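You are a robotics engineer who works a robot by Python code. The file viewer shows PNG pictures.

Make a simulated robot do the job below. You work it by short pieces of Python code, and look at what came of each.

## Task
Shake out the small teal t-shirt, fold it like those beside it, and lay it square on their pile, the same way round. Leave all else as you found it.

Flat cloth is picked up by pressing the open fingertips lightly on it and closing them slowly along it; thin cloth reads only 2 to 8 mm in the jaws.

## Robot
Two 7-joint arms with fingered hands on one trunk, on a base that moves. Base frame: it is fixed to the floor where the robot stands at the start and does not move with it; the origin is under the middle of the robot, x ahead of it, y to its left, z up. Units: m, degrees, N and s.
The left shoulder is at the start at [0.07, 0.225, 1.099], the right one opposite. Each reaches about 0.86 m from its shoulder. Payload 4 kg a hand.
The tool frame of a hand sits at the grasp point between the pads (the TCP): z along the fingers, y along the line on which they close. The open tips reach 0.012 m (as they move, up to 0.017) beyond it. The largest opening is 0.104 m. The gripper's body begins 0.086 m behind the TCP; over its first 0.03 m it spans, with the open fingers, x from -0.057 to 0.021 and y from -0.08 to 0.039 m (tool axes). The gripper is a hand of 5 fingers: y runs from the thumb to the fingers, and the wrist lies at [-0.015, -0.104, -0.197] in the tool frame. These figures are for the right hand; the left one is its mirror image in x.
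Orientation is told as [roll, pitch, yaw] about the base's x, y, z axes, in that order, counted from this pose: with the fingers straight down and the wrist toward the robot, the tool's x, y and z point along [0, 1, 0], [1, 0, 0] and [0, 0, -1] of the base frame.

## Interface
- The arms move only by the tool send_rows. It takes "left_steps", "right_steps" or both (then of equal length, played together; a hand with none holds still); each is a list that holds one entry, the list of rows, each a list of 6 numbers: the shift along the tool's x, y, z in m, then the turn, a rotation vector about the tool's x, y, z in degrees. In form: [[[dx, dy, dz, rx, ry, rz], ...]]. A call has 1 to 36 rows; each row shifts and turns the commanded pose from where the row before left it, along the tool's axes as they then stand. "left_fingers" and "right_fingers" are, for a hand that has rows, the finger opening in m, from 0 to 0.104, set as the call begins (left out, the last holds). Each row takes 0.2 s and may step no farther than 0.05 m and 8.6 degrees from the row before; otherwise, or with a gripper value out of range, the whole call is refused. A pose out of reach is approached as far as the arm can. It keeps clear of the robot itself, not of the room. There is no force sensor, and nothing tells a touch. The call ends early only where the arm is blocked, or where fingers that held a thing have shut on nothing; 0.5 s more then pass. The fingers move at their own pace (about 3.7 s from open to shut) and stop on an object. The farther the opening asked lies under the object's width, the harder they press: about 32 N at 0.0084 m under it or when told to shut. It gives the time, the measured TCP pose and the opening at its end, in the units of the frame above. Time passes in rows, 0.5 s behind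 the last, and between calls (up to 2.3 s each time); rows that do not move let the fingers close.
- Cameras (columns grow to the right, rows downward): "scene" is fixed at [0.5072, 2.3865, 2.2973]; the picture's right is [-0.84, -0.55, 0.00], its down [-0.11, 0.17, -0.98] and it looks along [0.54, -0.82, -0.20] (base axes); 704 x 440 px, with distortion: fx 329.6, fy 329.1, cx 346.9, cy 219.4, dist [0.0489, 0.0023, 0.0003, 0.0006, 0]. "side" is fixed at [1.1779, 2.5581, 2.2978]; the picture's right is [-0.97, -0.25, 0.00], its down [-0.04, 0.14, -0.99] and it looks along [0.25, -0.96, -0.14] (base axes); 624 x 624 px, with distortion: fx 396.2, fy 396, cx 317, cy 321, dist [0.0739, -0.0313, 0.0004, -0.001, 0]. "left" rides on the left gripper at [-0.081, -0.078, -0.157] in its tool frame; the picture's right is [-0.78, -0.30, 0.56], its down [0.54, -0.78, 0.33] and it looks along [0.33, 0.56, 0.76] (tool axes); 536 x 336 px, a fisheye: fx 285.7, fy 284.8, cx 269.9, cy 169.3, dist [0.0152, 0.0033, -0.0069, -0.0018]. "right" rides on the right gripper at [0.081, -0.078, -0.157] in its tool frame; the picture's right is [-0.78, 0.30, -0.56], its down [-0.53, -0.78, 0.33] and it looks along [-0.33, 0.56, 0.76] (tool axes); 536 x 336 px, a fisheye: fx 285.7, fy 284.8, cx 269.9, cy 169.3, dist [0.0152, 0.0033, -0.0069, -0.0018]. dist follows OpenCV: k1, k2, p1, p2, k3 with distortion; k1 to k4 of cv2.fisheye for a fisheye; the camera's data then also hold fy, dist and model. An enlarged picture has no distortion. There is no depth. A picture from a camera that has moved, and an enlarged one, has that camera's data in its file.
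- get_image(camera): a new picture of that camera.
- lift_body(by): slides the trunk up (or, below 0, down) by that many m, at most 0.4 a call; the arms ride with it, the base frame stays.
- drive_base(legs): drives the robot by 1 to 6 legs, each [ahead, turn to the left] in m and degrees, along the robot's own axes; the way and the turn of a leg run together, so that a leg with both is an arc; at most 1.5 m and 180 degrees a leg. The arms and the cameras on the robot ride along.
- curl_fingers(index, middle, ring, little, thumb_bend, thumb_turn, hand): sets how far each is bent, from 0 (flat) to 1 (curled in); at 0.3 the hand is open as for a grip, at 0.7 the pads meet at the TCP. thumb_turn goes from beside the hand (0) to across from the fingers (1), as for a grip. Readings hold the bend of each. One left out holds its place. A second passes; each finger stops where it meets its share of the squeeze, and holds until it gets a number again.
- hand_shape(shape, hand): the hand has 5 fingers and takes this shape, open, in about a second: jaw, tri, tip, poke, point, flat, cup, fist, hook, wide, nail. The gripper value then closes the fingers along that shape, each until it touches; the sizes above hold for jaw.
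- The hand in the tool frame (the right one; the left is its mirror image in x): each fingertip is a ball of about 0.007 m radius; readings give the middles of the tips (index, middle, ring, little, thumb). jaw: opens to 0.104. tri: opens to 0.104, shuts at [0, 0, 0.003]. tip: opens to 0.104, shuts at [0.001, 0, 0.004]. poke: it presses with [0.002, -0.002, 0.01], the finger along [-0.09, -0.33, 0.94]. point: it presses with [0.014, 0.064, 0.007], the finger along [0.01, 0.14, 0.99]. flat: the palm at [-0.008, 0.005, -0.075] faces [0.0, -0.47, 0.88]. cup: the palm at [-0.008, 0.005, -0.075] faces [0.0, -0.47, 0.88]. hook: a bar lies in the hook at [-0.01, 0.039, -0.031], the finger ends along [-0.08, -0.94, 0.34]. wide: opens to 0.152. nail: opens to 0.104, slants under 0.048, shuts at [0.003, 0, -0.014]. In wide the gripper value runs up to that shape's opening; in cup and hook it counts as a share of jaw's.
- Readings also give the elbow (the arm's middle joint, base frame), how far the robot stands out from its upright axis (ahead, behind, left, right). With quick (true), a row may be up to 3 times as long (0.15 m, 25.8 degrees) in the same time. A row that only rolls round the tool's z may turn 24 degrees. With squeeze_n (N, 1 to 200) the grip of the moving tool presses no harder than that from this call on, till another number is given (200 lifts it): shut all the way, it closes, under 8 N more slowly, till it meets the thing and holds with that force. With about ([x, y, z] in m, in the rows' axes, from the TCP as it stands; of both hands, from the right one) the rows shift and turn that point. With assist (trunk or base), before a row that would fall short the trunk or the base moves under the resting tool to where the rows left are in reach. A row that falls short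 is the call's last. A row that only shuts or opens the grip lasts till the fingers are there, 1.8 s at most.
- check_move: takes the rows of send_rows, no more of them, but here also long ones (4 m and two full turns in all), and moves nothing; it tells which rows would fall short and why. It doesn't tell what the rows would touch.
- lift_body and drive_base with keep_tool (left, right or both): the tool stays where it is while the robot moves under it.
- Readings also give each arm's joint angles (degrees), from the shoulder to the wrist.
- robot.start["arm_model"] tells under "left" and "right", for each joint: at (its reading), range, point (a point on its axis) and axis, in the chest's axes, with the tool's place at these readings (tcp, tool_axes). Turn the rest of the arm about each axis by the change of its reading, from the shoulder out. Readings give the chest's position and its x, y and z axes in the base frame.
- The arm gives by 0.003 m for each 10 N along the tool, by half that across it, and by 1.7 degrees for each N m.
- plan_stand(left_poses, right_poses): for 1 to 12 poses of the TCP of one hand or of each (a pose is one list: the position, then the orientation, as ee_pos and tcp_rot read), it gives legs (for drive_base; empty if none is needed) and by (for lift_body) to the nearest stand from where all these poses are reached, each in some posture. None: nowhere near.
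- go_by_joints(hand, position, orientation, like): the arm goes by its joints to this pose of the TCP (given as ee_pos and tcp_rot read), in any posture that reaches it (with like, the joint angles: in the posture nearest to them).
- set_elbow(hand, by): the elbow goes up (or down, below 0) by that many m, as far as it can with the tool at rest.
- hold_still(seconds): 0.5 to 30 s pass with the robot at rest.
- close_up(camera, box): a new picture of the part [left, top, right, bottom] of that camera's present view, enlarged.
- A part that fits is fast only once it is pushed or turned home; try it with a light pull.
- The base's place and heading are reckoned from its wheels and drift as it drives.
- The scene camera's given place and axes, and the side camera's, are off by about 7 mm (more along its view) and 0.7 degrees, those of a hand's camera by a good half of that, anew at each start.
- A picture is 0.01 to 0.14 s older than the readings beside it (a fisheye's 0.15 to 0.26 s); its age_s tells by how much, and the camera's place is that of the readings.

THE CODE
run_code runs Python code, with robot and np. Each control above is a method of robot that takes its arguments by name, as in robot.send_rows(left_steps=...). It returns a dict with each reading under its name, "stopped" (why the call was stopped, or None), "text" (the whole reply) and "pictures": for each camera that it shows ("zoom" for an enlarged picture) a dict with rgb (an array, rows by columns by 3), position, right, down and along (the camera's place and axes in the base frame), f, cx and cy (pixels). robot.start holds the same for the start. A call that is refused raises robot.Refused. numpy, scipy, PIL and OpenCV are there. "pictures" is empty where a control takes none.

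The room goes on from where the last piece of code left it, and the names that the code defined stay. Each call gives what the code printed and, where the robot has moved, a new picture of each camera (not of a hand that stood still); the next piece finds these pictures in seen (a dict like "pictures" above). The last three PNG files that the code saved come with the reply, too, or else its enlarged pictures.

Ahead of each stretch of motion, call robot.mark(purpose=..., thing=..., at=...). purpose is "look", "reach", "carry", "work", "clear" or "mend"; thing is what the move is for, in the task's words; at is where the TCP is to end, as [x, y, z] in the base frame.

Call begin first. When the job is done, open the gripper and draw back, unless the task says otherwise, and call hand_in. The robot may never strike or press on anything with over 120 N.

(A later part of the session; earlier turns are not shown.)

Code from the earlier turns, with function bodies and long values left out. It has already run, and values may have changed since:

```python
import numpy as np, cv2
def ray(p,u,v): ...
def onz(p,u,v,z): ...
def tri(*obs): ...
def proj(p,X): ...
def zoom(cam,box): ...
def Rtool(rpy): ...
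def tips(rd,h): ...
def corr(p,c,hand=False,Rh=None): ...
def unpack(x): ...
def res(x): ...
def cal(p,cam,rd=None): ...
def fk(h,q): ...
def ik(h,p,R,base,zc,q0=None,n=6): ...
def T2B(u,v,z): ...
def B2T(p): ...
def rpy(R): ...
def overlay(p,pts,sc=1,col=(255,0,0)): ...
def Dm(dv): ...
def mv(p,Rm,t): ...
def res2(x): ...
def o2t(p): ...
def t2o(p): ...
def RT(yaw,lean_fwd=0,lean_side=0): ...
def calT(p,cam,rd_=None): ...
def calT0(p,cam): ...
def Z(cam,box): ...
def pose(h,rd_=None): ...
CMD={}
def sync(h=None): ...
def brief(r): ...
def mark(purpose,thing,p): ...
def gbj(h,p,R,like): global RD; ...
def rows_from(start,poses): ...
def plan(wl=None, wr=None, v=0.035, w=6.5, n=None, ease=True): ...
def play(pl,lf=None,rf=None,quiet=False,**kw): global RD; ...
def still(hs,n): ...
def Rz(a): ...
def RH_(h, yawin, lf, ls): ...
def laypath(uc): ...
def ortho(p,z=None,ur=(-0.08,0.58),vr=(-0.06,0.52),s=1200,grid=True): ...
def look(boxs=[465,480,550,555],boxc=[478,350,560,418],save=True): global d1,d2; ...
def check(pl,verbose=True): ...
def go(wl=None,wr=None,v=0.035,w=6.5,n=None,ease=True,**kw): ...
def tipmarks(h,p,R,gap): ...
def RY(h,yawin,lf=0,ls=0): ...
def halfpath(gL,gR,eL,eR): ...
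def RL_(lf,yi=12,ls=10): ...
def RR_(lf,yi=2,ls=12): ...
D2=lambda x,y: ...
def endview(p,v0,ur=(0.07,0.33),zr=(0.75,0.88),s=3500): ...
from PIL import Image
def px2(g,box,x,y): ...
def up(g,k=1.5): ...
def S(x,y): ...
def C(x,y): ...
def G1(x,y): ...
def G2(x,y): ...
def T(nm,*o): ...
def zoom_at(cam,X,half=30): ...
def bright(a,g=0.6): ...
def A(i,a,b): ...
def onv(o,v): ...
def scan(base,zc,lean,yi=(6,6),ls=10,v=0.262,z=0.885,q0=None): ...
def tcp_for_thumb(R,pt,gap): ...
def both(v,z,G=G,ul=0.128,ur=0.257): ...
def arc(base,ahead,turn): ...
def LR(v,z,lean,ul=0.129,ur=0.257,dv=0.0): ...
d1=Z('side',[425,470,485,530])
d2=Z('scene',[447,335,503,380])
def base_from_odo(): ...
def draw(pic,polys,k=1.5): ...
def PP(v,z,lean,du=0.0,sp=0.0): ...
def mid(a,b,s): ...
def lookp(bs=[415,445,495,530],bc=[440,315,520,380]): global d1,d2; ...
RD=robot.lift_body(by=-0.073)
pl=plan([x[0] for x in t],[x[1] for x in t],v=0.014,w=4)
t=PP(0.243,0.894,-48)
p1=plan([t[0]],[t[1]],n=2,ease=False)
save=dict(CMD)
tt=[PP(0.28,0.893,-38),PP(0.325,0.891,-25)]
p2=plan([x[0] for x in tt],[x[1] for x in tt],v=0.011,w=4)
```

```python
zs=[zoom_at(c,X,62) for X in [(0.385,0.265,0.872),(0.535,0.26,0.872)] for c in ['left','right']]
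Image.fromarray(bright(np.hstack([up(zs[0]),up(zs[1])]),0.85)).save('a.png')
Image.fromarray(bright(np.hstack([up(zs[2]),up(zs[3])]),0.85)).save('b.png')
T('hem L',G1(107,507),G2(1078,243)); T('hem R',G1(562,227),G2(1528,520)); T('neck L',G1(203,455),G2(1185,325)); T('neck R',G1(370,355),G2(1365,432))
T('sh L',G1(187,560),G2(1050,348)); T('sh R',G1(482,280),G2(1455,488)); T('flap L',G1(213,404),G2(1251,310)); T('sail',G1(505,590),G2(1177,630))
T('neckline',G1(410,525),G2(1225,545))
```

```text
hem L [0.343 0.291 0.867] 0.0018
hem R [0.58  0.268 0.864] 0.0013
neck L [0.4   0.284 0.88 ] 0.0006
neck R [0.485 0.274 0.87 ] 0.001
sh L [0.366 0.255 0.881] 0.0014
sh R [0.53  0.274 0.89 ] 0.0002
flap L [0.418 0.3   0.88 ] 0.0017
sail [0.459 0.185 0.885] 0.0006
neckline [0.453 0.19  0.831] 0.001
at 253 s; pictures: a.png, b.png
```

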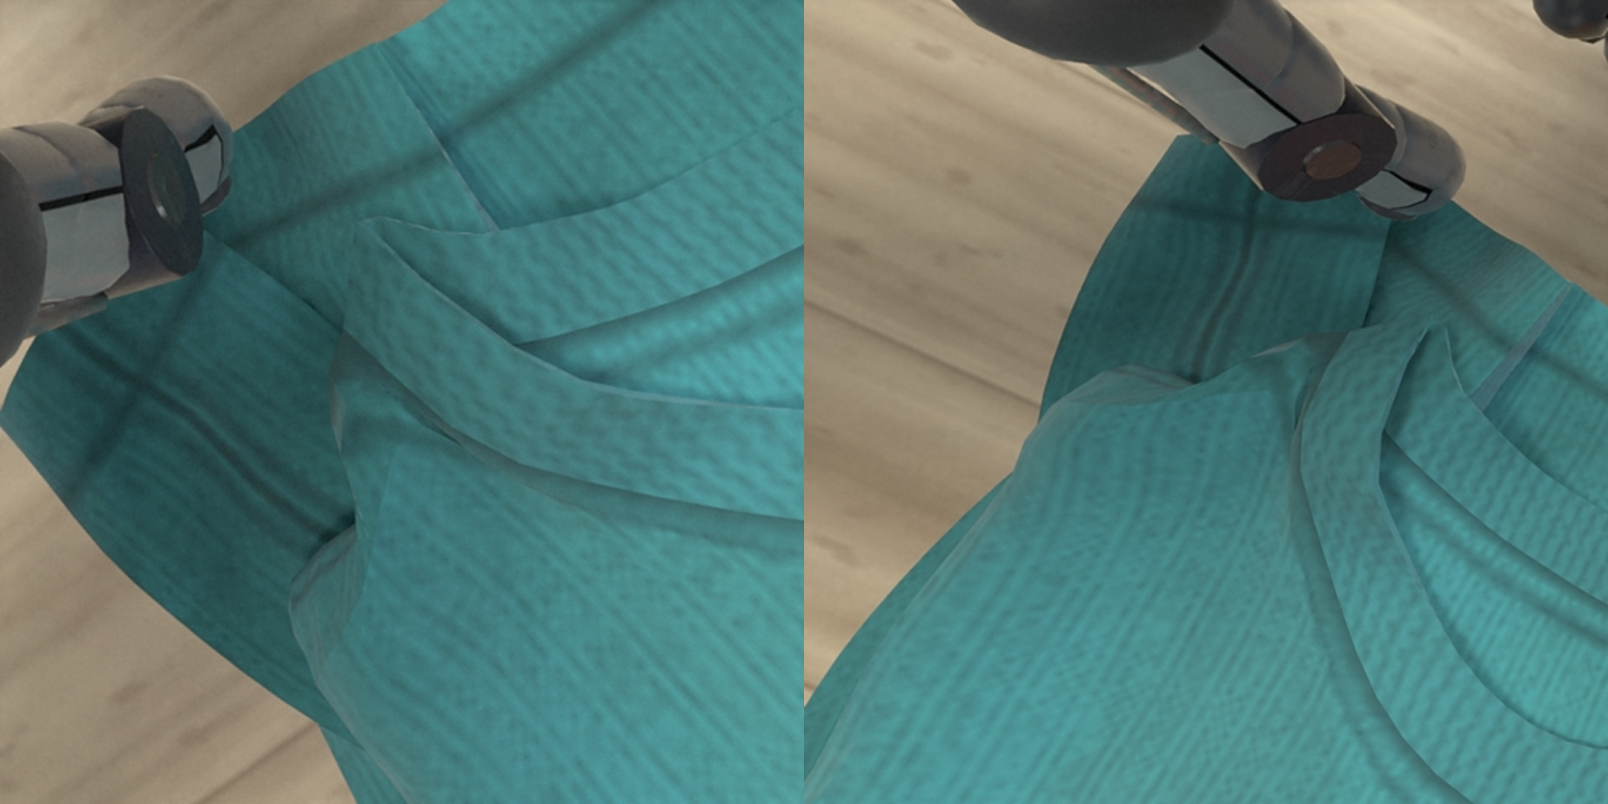

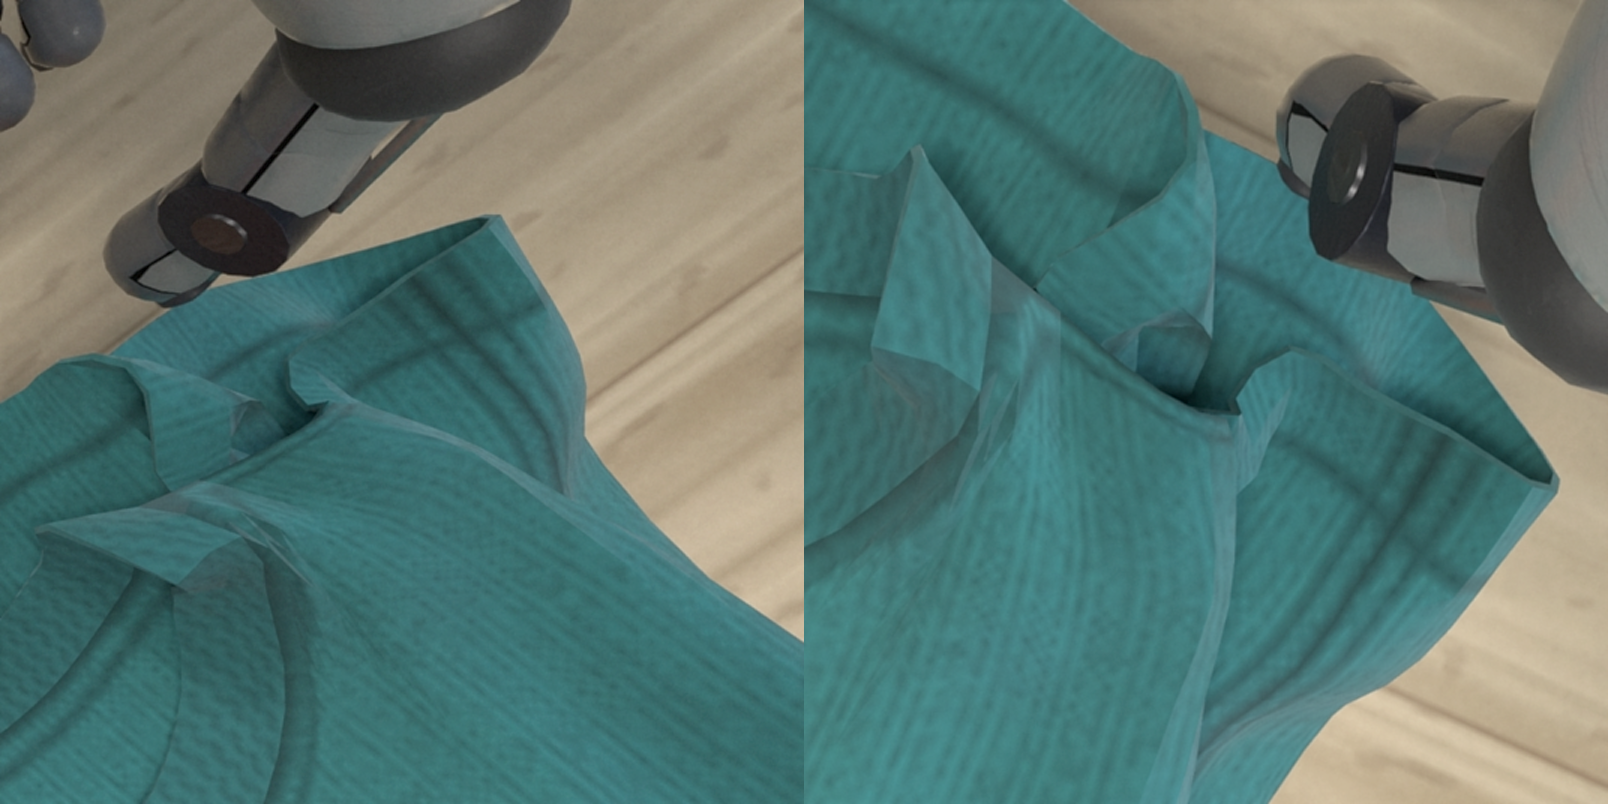

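```python
RLt,RRt=RL_(0,0,15),RR_(0,0,15)
wl=[((0.355,0.315,0.902),RL_(-16,6,11)),((0.318,0.27,0.895),RL_(-4,2,14)),((0.315,0.248,0.862),RLt)]
wr=[((0.565,0.308,0.902),RR_(-16,2,12)),((0.606,0.255,0.895),RR_(-4,1,14)),((0.610,0.230,0.862),RRt)]
mark('work','small teal t-shirt',wl[-1][0])
pl=plan(wl,wr,v=0.018,w=5); print(len(pl['left']))
if check(pl):
    play(pl,lf=0.045,rf=0.045)
    lookp([420,460,490,530],[442,325,512,380])
    g1=Z('left',[200,60,536,336]); g2=Z('right',[0,60,336,336])
    Image.fromarray(bright(np.hstack([up(g1),up(g2)]),0.8)).save('c.png')
    o1=ortho(d1,z=0.87,ur=(0.3,0.62),vr=(0.0,0.34),s=2400); o2=ortho(d2,z=0.87,ur=(0.3,0.62),vr=(0.0,0.34),s=2400)
    Image.fromarray(np.hstack([o1,o2])).save('a.png')
```

```text
11
check 11 every row is in reach
t=255.4 stopped=None 
 left p=[0.315 0.249 0.861] rpy=[-15.1   0.   90.1] gap=0.0452 q=[ 43.  26. -80. 104.   9. -77. 100.] err=[ 0.     0.001 -0.001]
 right p=[0.609 0.23  0.86 ] rpy=[15.3  0.  90. ] gap=0.0441 q=[ 22.  44. -30.  88.  60. -50.   4.] err=[-0.001 -0.    -0.002] 
 chest z 1.29 [] {"left joints allow a turn about the tool's z of": [360.0, -100.0], "right joints allow a turn about the tool's z of": [170.0, -90.0]}
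at 255 s; pictures: scene, right, left, side, b.png, c.png, a.png
```

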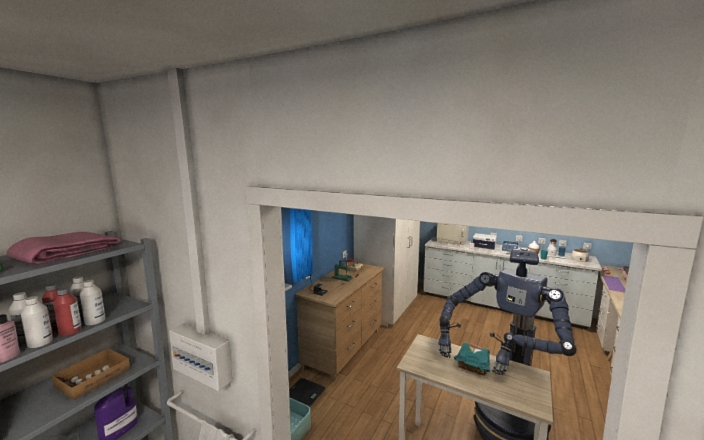

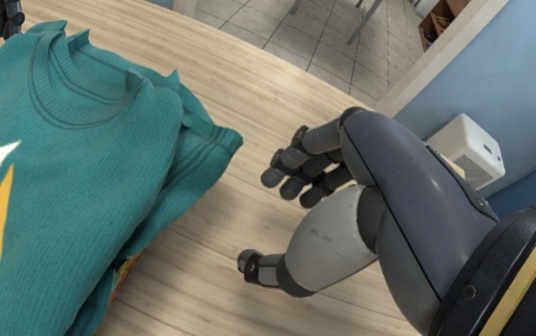

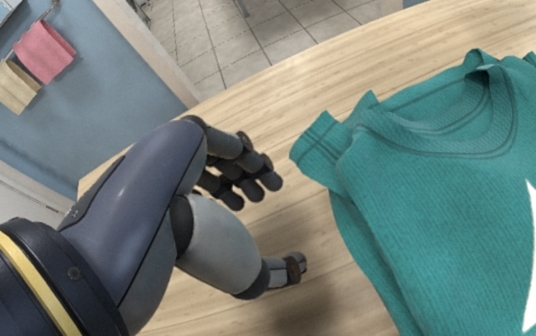

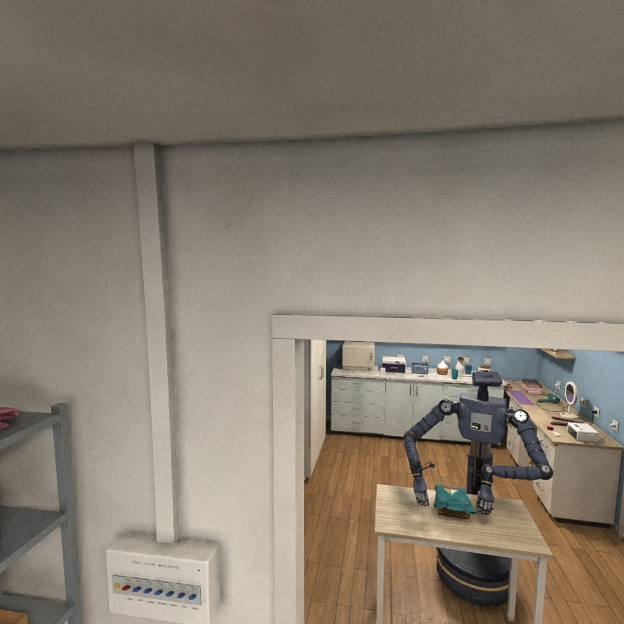

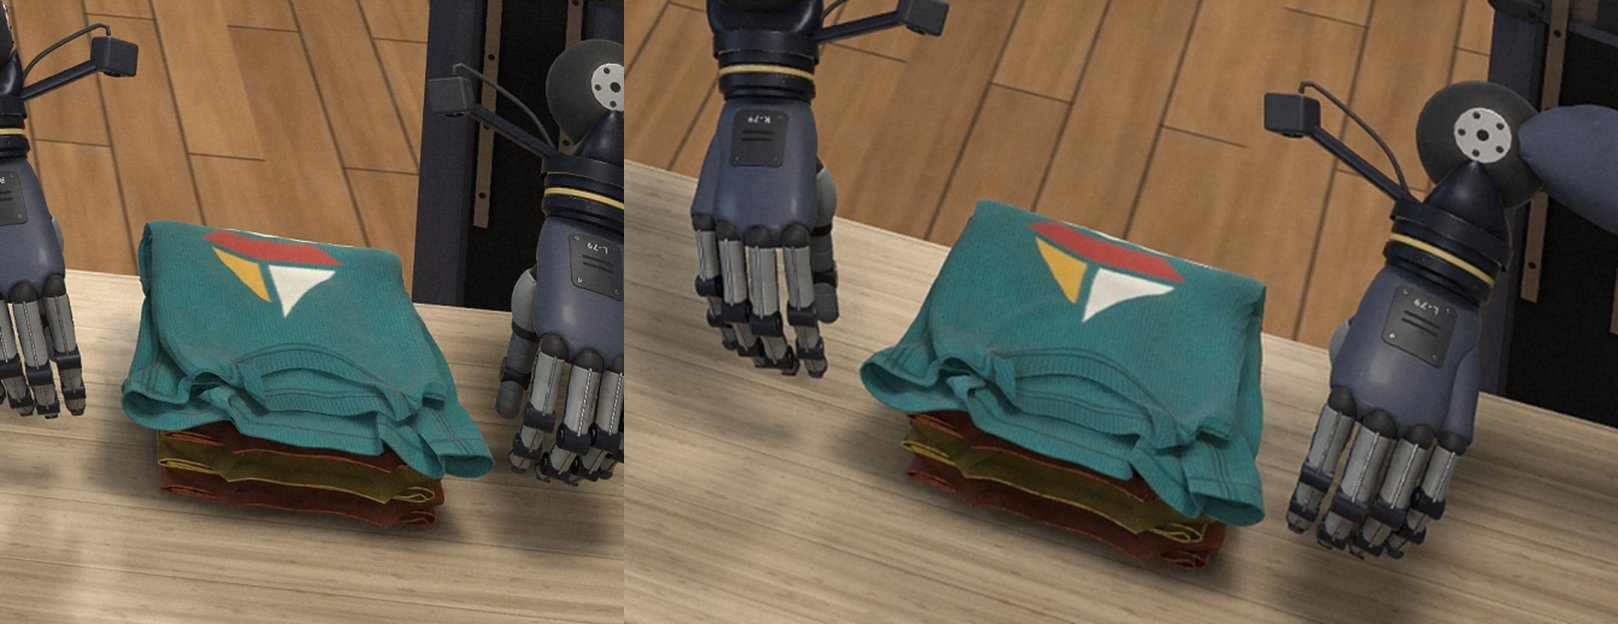

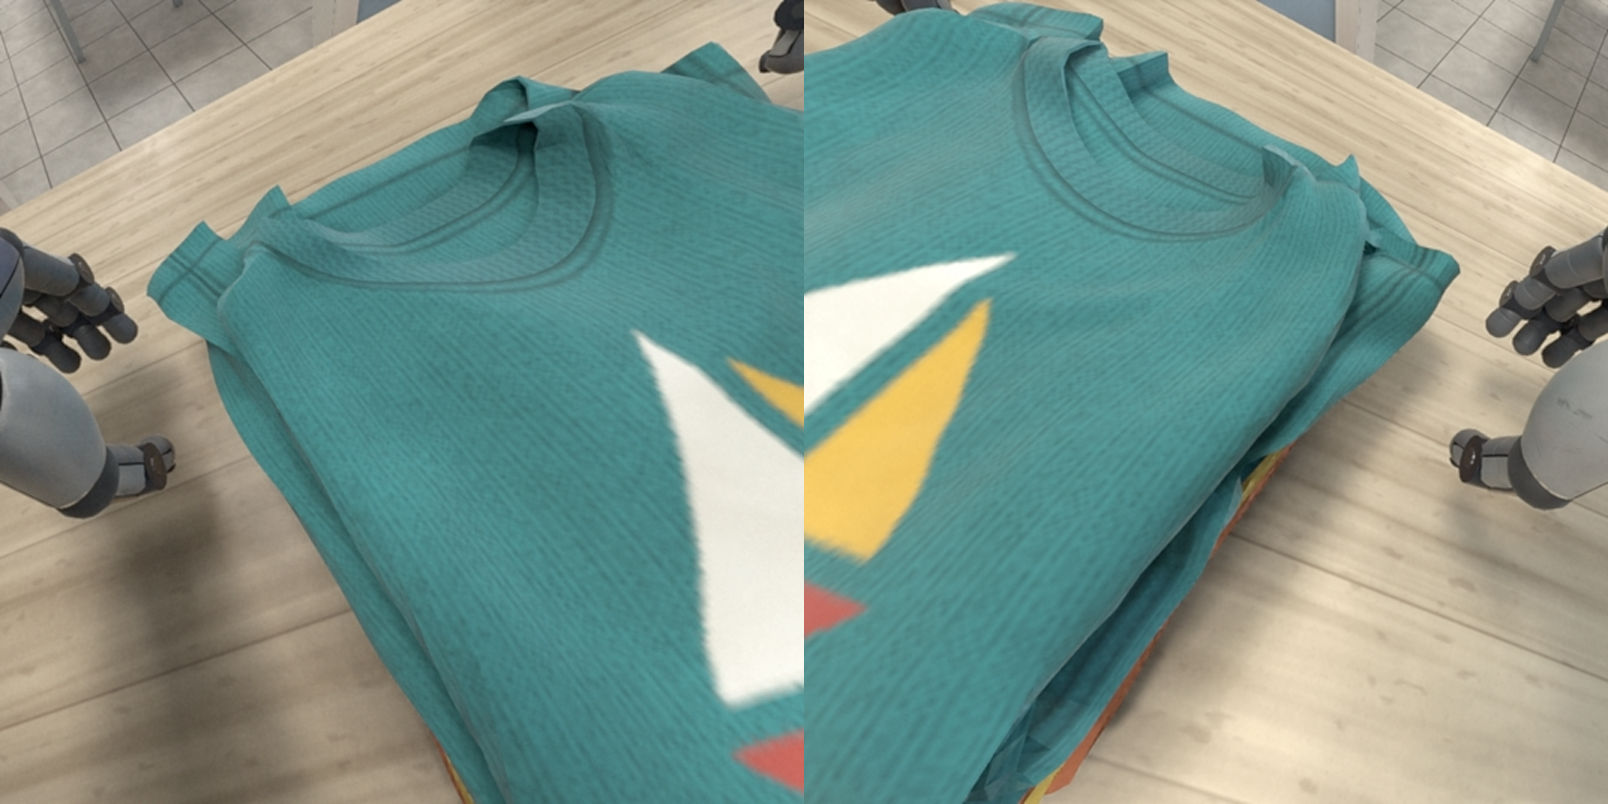

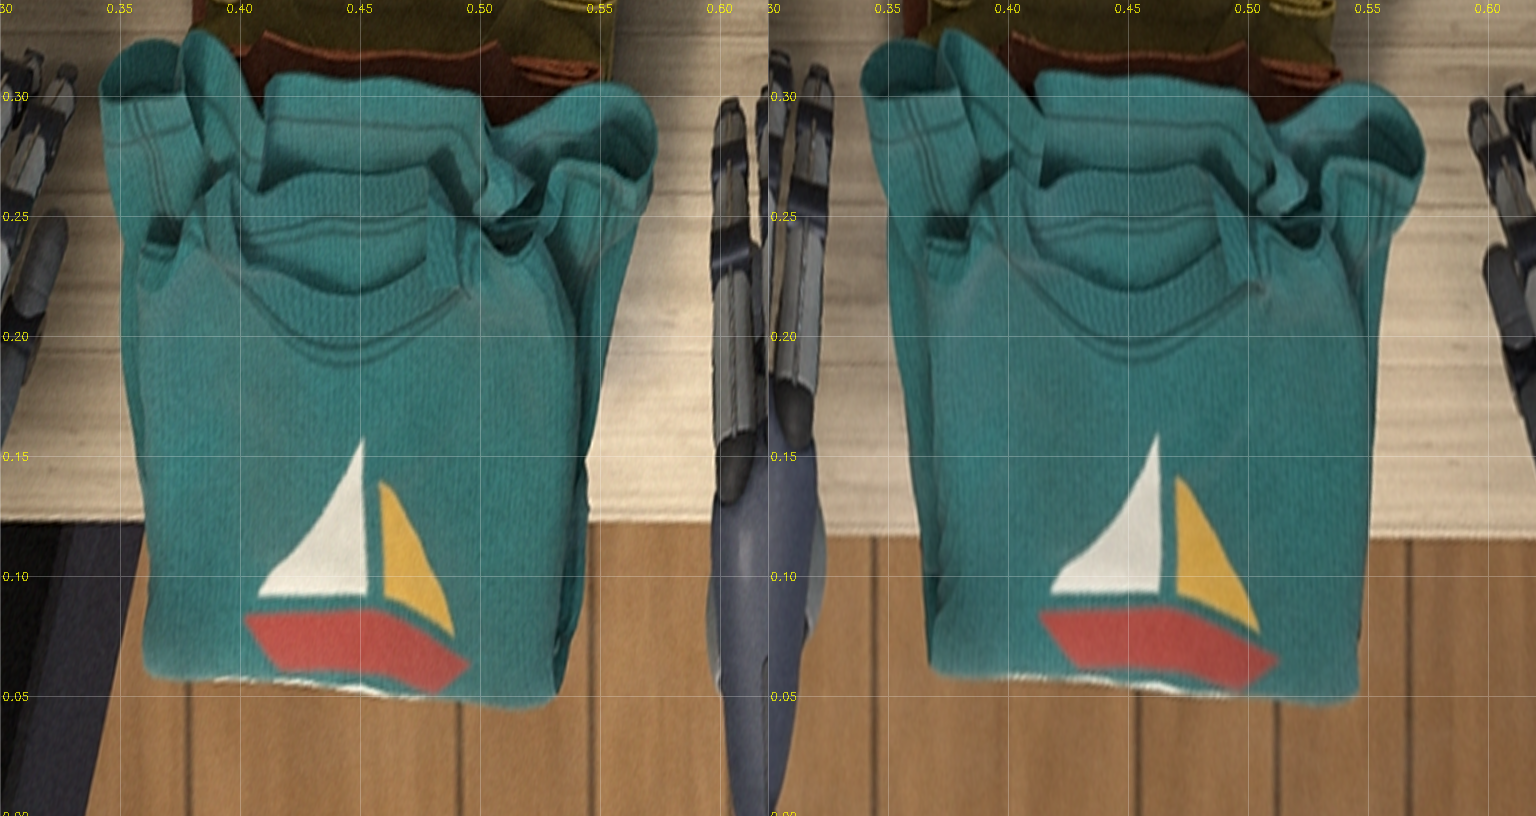

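```python
for nm,s,c in [('L loop out',(494,462),(1265,515)),('L loop bottom',(472,476),(1243,526)),('L loop top',(490,455),(1259,505)),('L loop top in',(440,455),(1197,490)),('L loop2 bottom',(432,479),(1175,512)),('R loop out',(121,400),(860,368)),('R loop bottom',(150,430),(897,410)),('R loop top',(160,393),(905,368)),('R out2',(124,382),(868,355)),('neck L',(408,418),(1172,443)),('neck R',(263,402),(1012,402)),('hem mid L',(380,450),(1130,475)),('sh L',(444,398),(1230,437)),('fold L',(400,254),(1264,285)),('fold R',(149,223),(977,203))]:
    T(nm,S(*s),C(*c))
for h in ['left','right']:
    p,Rm=pose(h); print((p+ (Rm@np.array(RD[h+'_fingertips']).T).T).round(4))
T('left idx tip fixed',S(520,466),C(1298,522))
```

```text
L loop out [0.339 0.292 0.862] 0.0007
L loop bottom [0.35  0.286 0.847] 0.0006
L loop top [0.342 0.295 0.869] 0.0004
L loop top in [0.375 0.304 0.872] 0.0004
L loop2 bottom [0.384 0.326 0.868] 0.0004
R loop out [0.573 0.276 0.87 ] 0.0002
R loop bottom [0.552 0.264 0.842] 0.0006
R loop top [0.548 0.271 0.875] 0.0005
R out2 [0.571 0.268 0.876] 0.0011
neck L [0.392 0.285 0.884] 0.001
neck R [0.483 0.282 0.881] 0.0008
hem mid L [0.412 0.302 0.869] 0.0005
sh L [0.364 0.255 0.881] 0.0003
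fold L [0.365 0.097 0.89 ] 0.0001
fold R [0.538 0.106 0.901] 0.0006
[[0.323 0.278 0.859]
 [0.305 0.28  0.854]
 [0.288 0.279 0.854]
 [0.27  0.281 0.862]
 [0.317 0.218 0.859]]
[[0.603 0.26  0.859]
 [0.618 0.26  0.853]
 [0.636 0.26  0.853]
 [0.654 0.262 0.86 ]
 [0.609 0.2   0.858]]
left idx tip fixed [0.321 0.287 0.859] 0.0003
at 255 s; pictures: none, as the robot has not moved
```

```python
wl=[((0.332,0.251,0.857),RLt),((0.348,0.252,0.859),RLt),((0.364,0.252,0.871),RLt)]
wr=[((0.585,0.235,0.857),RRt),((0.564,0.237,0.860),RRt),((0.547,0.237,0.872),RRt)]
mark('work','small teal t-shirt',wl[-1][0])
go(wl,wr,v=0.008)
def views(z=0.87):
    global g1,g2
    lookp([420,460,490,530],[442,325,512,380])
    g1=Z('left',[200,60,536,336]); g2=Z('right',[0,60,336,336])
    Image.fromarray(bright(np.hstack([up(g1),up(g2)]),0.8)).save('c.png')
    o1=ortho(d1,z=z,ur=(0.3,0.62),vr=(0.0,0.34),s=2400); o2=ortho(d2,z=z,ur=(0.3,0.62),vr=(0.0,0.34),s=2400)
    Image.fromarray(np.hstack([o1,o2])).save('a.png')
views()
```

```text
t=258.1 stopped=None 
 left p=[0.362 0.253 0.87 ] rpy=[-14.8   0.   90. ] gap=0.0445 q=[ 46.  18. -80.  98.  10. -79.  99.] err=[-0.002  0.001 -0.001]
 right p=[0.548 0.237 0.872] rpy=[15.  -0.1 90. ] gap=0.0459 q=[ 22.  40. -32.  95.  50. -54.  16.] err=[0.001 0.    0.   ] 
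 chest z 1.2896 [] {"left joints allow a turn about the tool's z of": [360.0, -110.0], "right joints allow a turn about the tool's z of": [100.0, -130.0]}
at 259 s; pictures: scene, right, left, side, b.png, c.png, a.png
```

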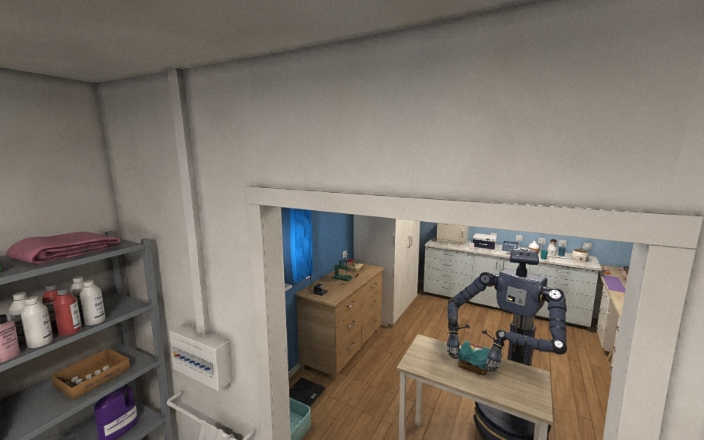

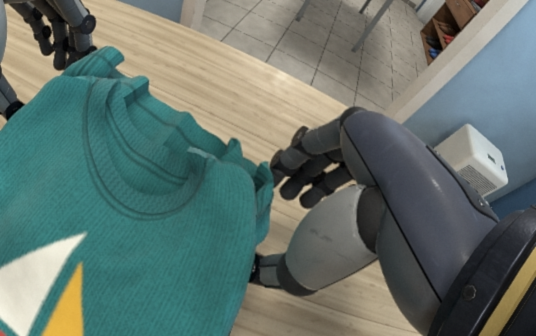

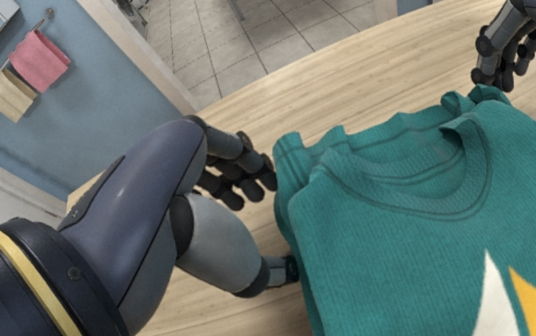

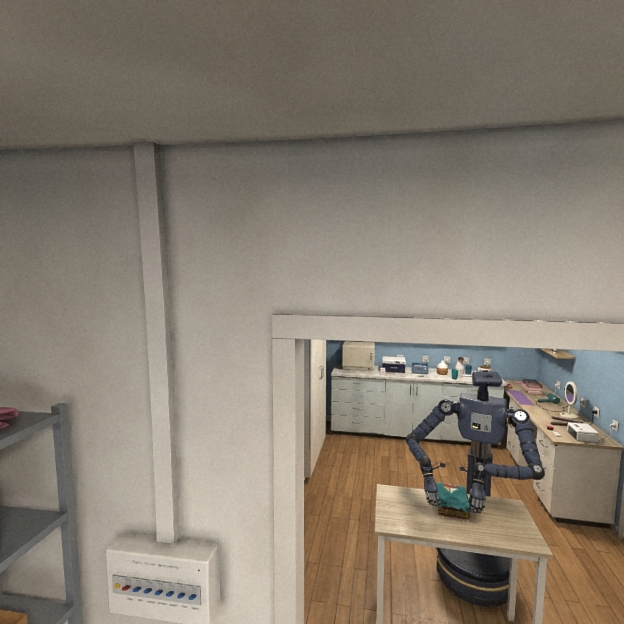

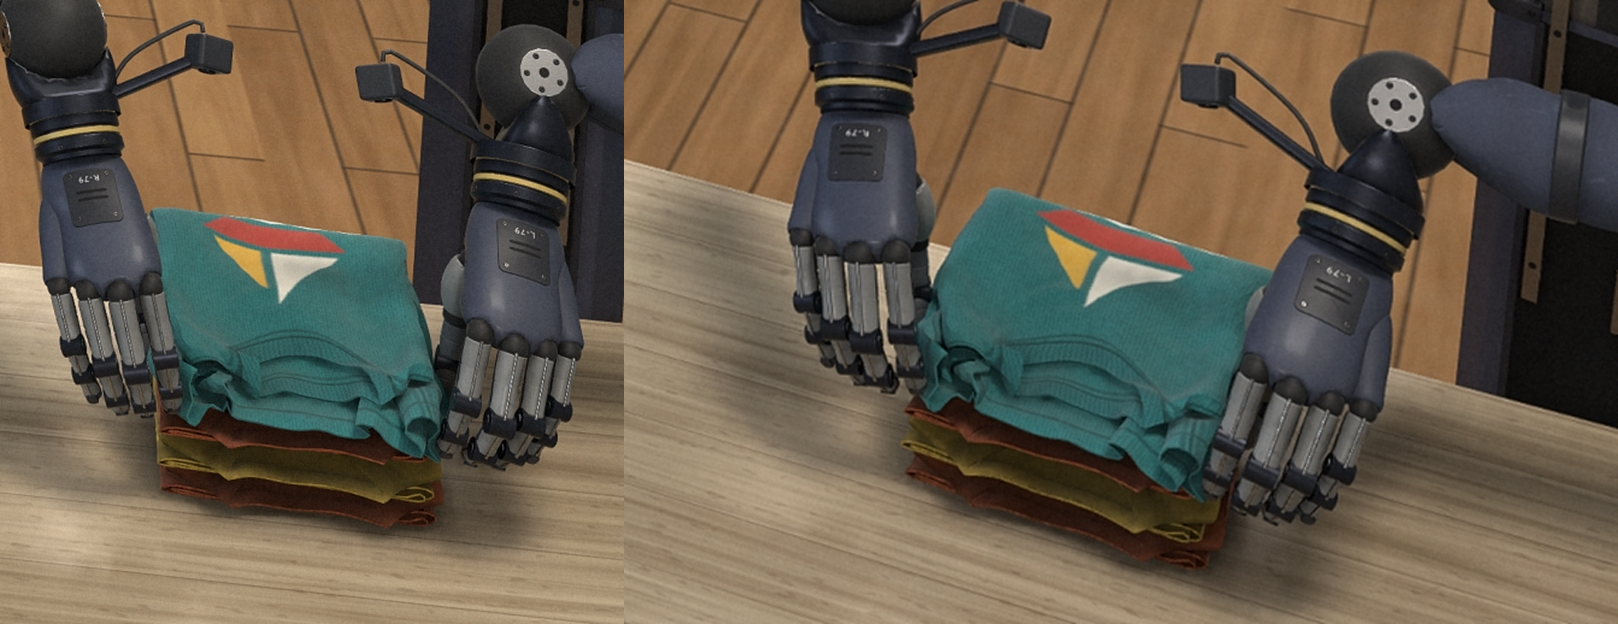

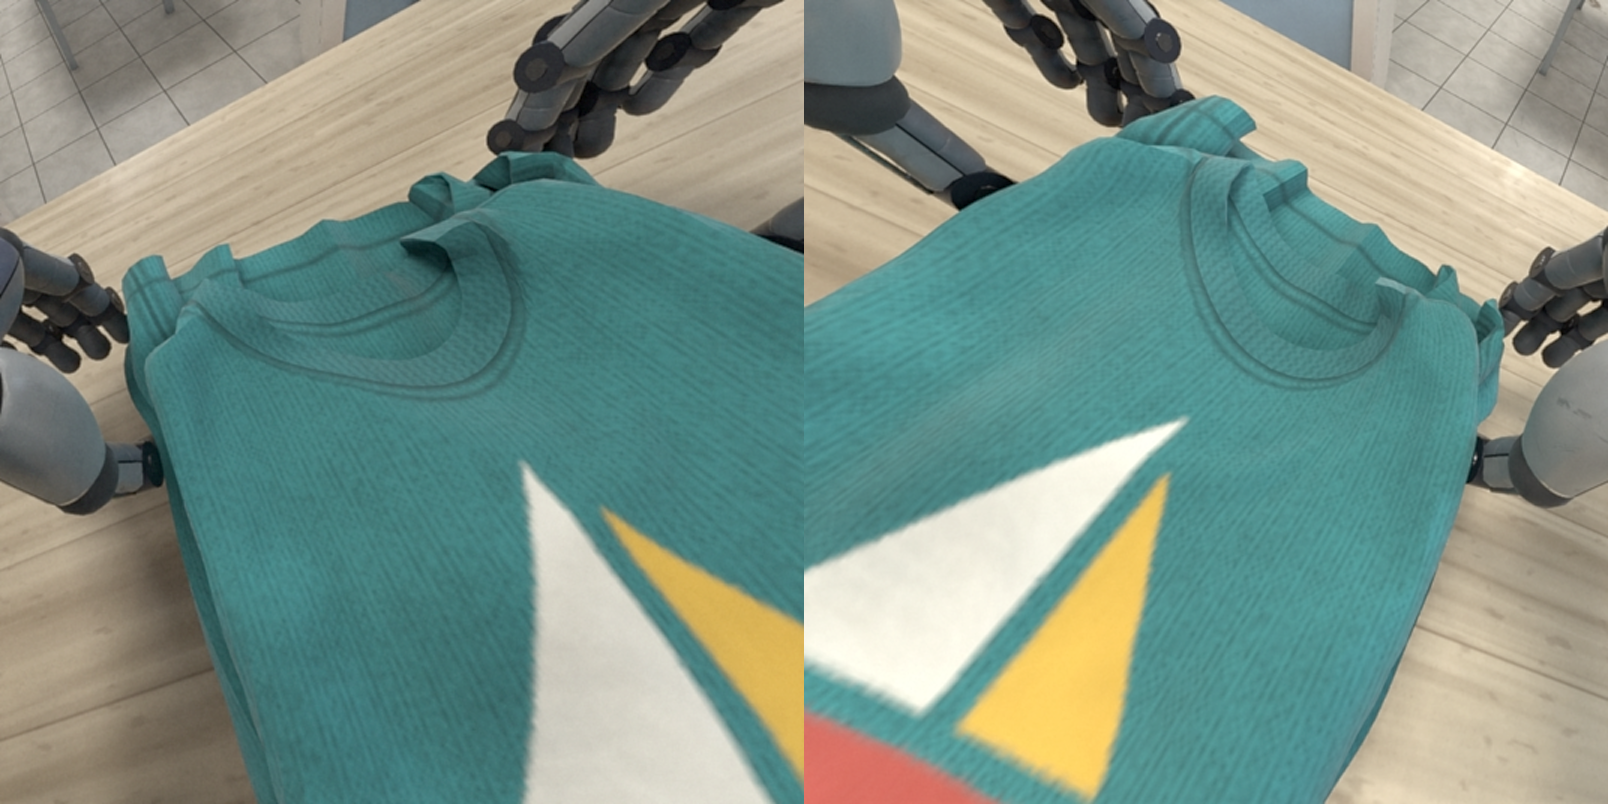

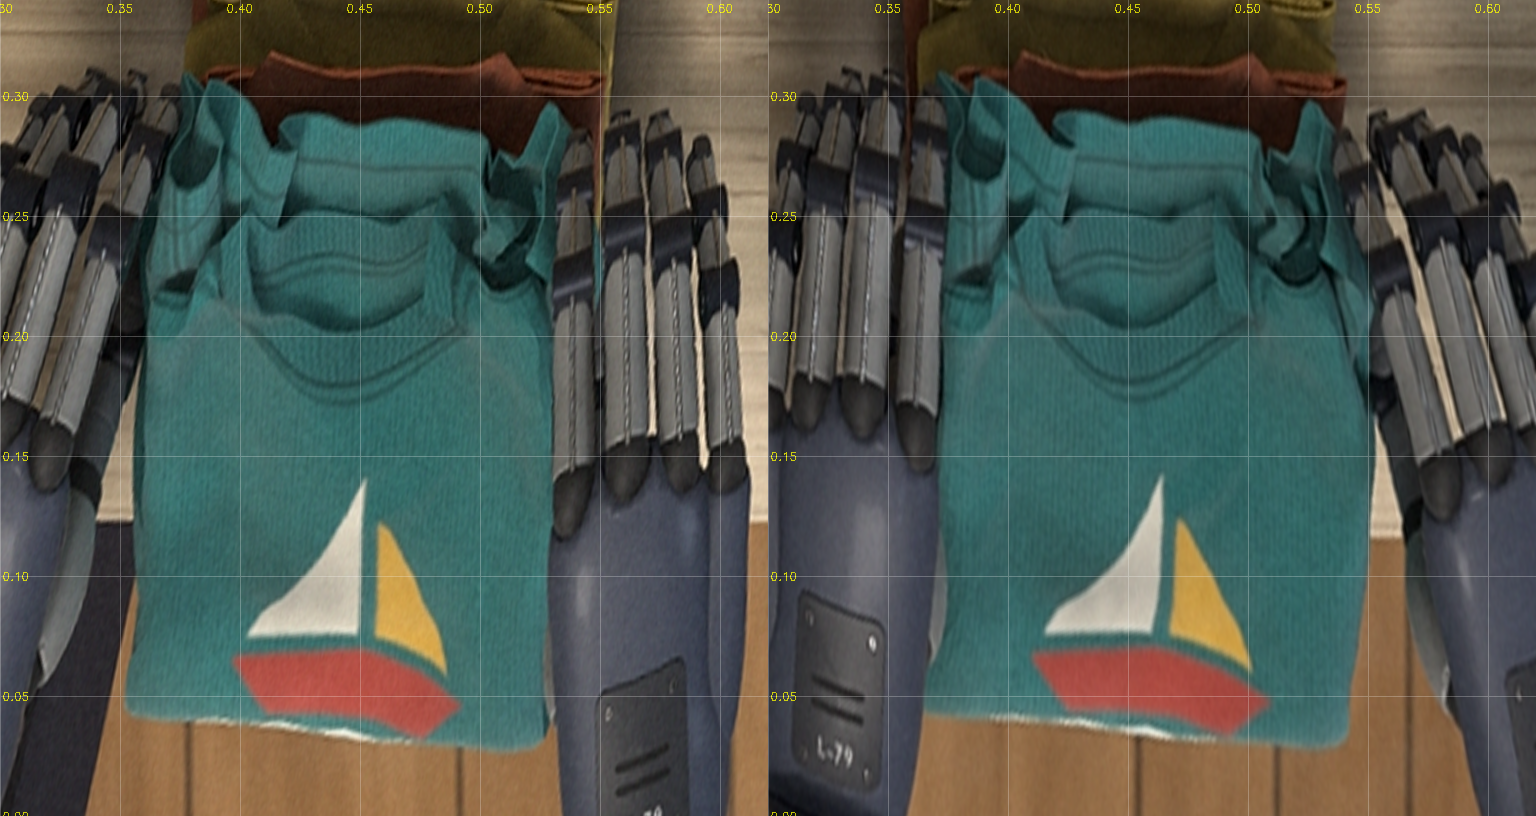

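```python
for nm,s,c,a,b in [('sail top',(279,305),(1085,307),(523,460),(1188,417)),('yellow top',(266,293),(1080,292),(601,507),(1170,473)),('sail L',(339,257),(1183,274),None,None),('fold L',(404,244),(1270,271),None,None),('fold R',(153,211),(989,190),None,None),('pile neck L',(392,466),(1148,497),None,None),('pile neck R',(226,449),(963,444),None,None)]:
    T(nm,S(*s),C(*c))
    if a: T('   hand',G1(*a),G2(*b))
zz=[Z('side',[432,485,476,522]),Z('scene',[452,345,496,378])]
Image.fromarray(np.hstack([zz[0]['rgb'],cv2.resize(zz[1]['rgb'],(994,624),interpolation=cv2.INTER_CUBIC)])).save('b.png')
```

```text
sail top [0.459 0.178 0.892] 0.0004
   hand [0.463 0.175 0.894] 0.0009
yellow top [0.465 0.16  0.889] 0.0008
   hand [0.469 0.16  0.896] 0.0008
sail L [0.41  0.12  0.897] 0.0001
fold L [0.362 0.095 0.898] 0.0011
fold R [0.533 0.09  0.902] 0.0001
pile neck L [0.402 0.294 0.853] 0.0007
pile neck R [0.507 0.295 0.853] 0.001
at 260 s; pictures: b.png
```

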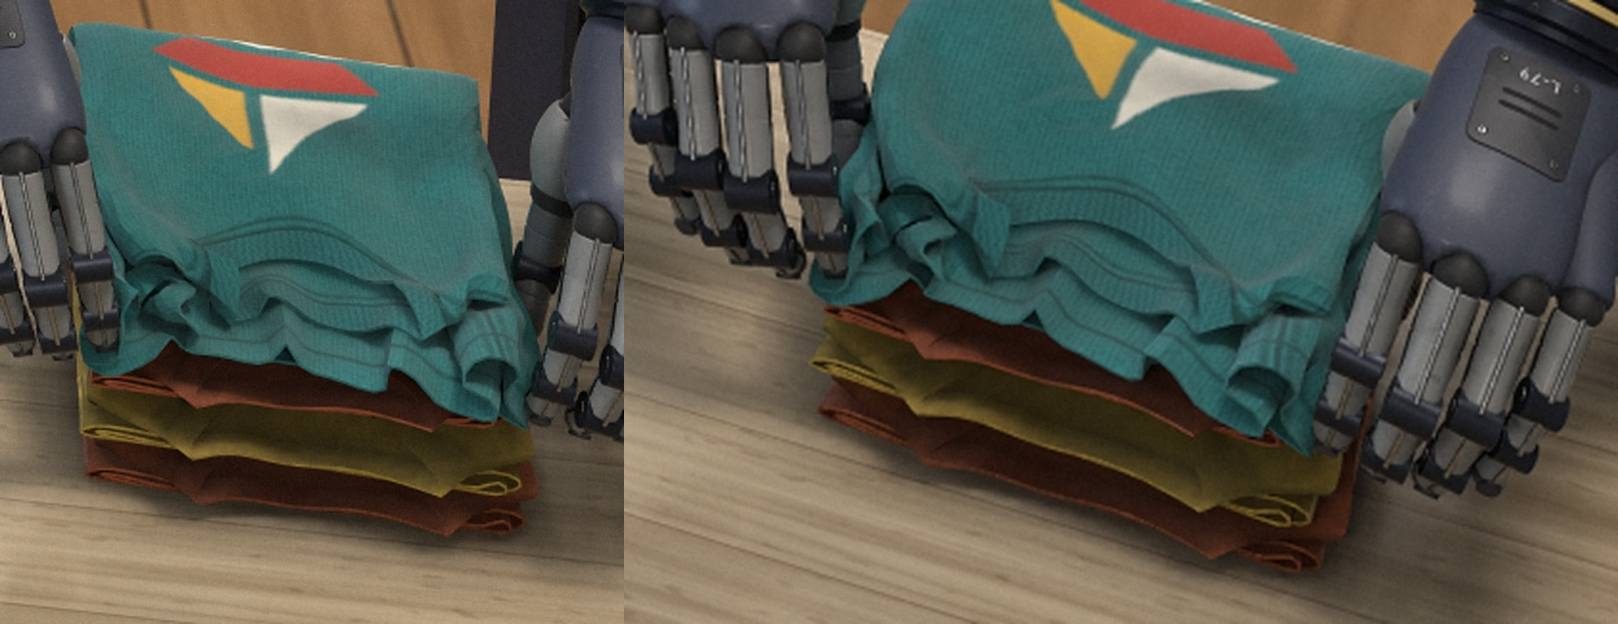

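```python
wl=[((0.350,0.252,0.880),RLt),((0.332,0.250,0.915),RLt)]
wr=[((0.561,0.237,0.881),RRt),((0.580,0.237,0.915),RRt)]
mark('clear','small teal t-shirt',wl[-1][0])
go(wl,wr,v=0.009)
views()
```

```text
t=261.6 stopped=None 
 left p=[0.332 0.25  0.914] rpy=[-15.1   0.   90.1] gap=0.0452 q=[ 48.  24. -77. 108.  14. -84.  98.] err=[ 0.     0.    -0.001]
 right p=[0.58  0.237 0.914] rpy=[15.3  0.  90. ] gap=0.0419 q=[ 25.  44. -30.  96.  56. -58.  14.] err=[-0.     0.    -0.001] 
 chest z 1.2895 [] {"left joints allow a turn about the tool's z of": [90.0, -90.0], "right joints allow a turn about the tool's z of": [170.0, -160.0]}
at 262 s; pictures: scene, right, left, side, b.png, c.png, a.png
```

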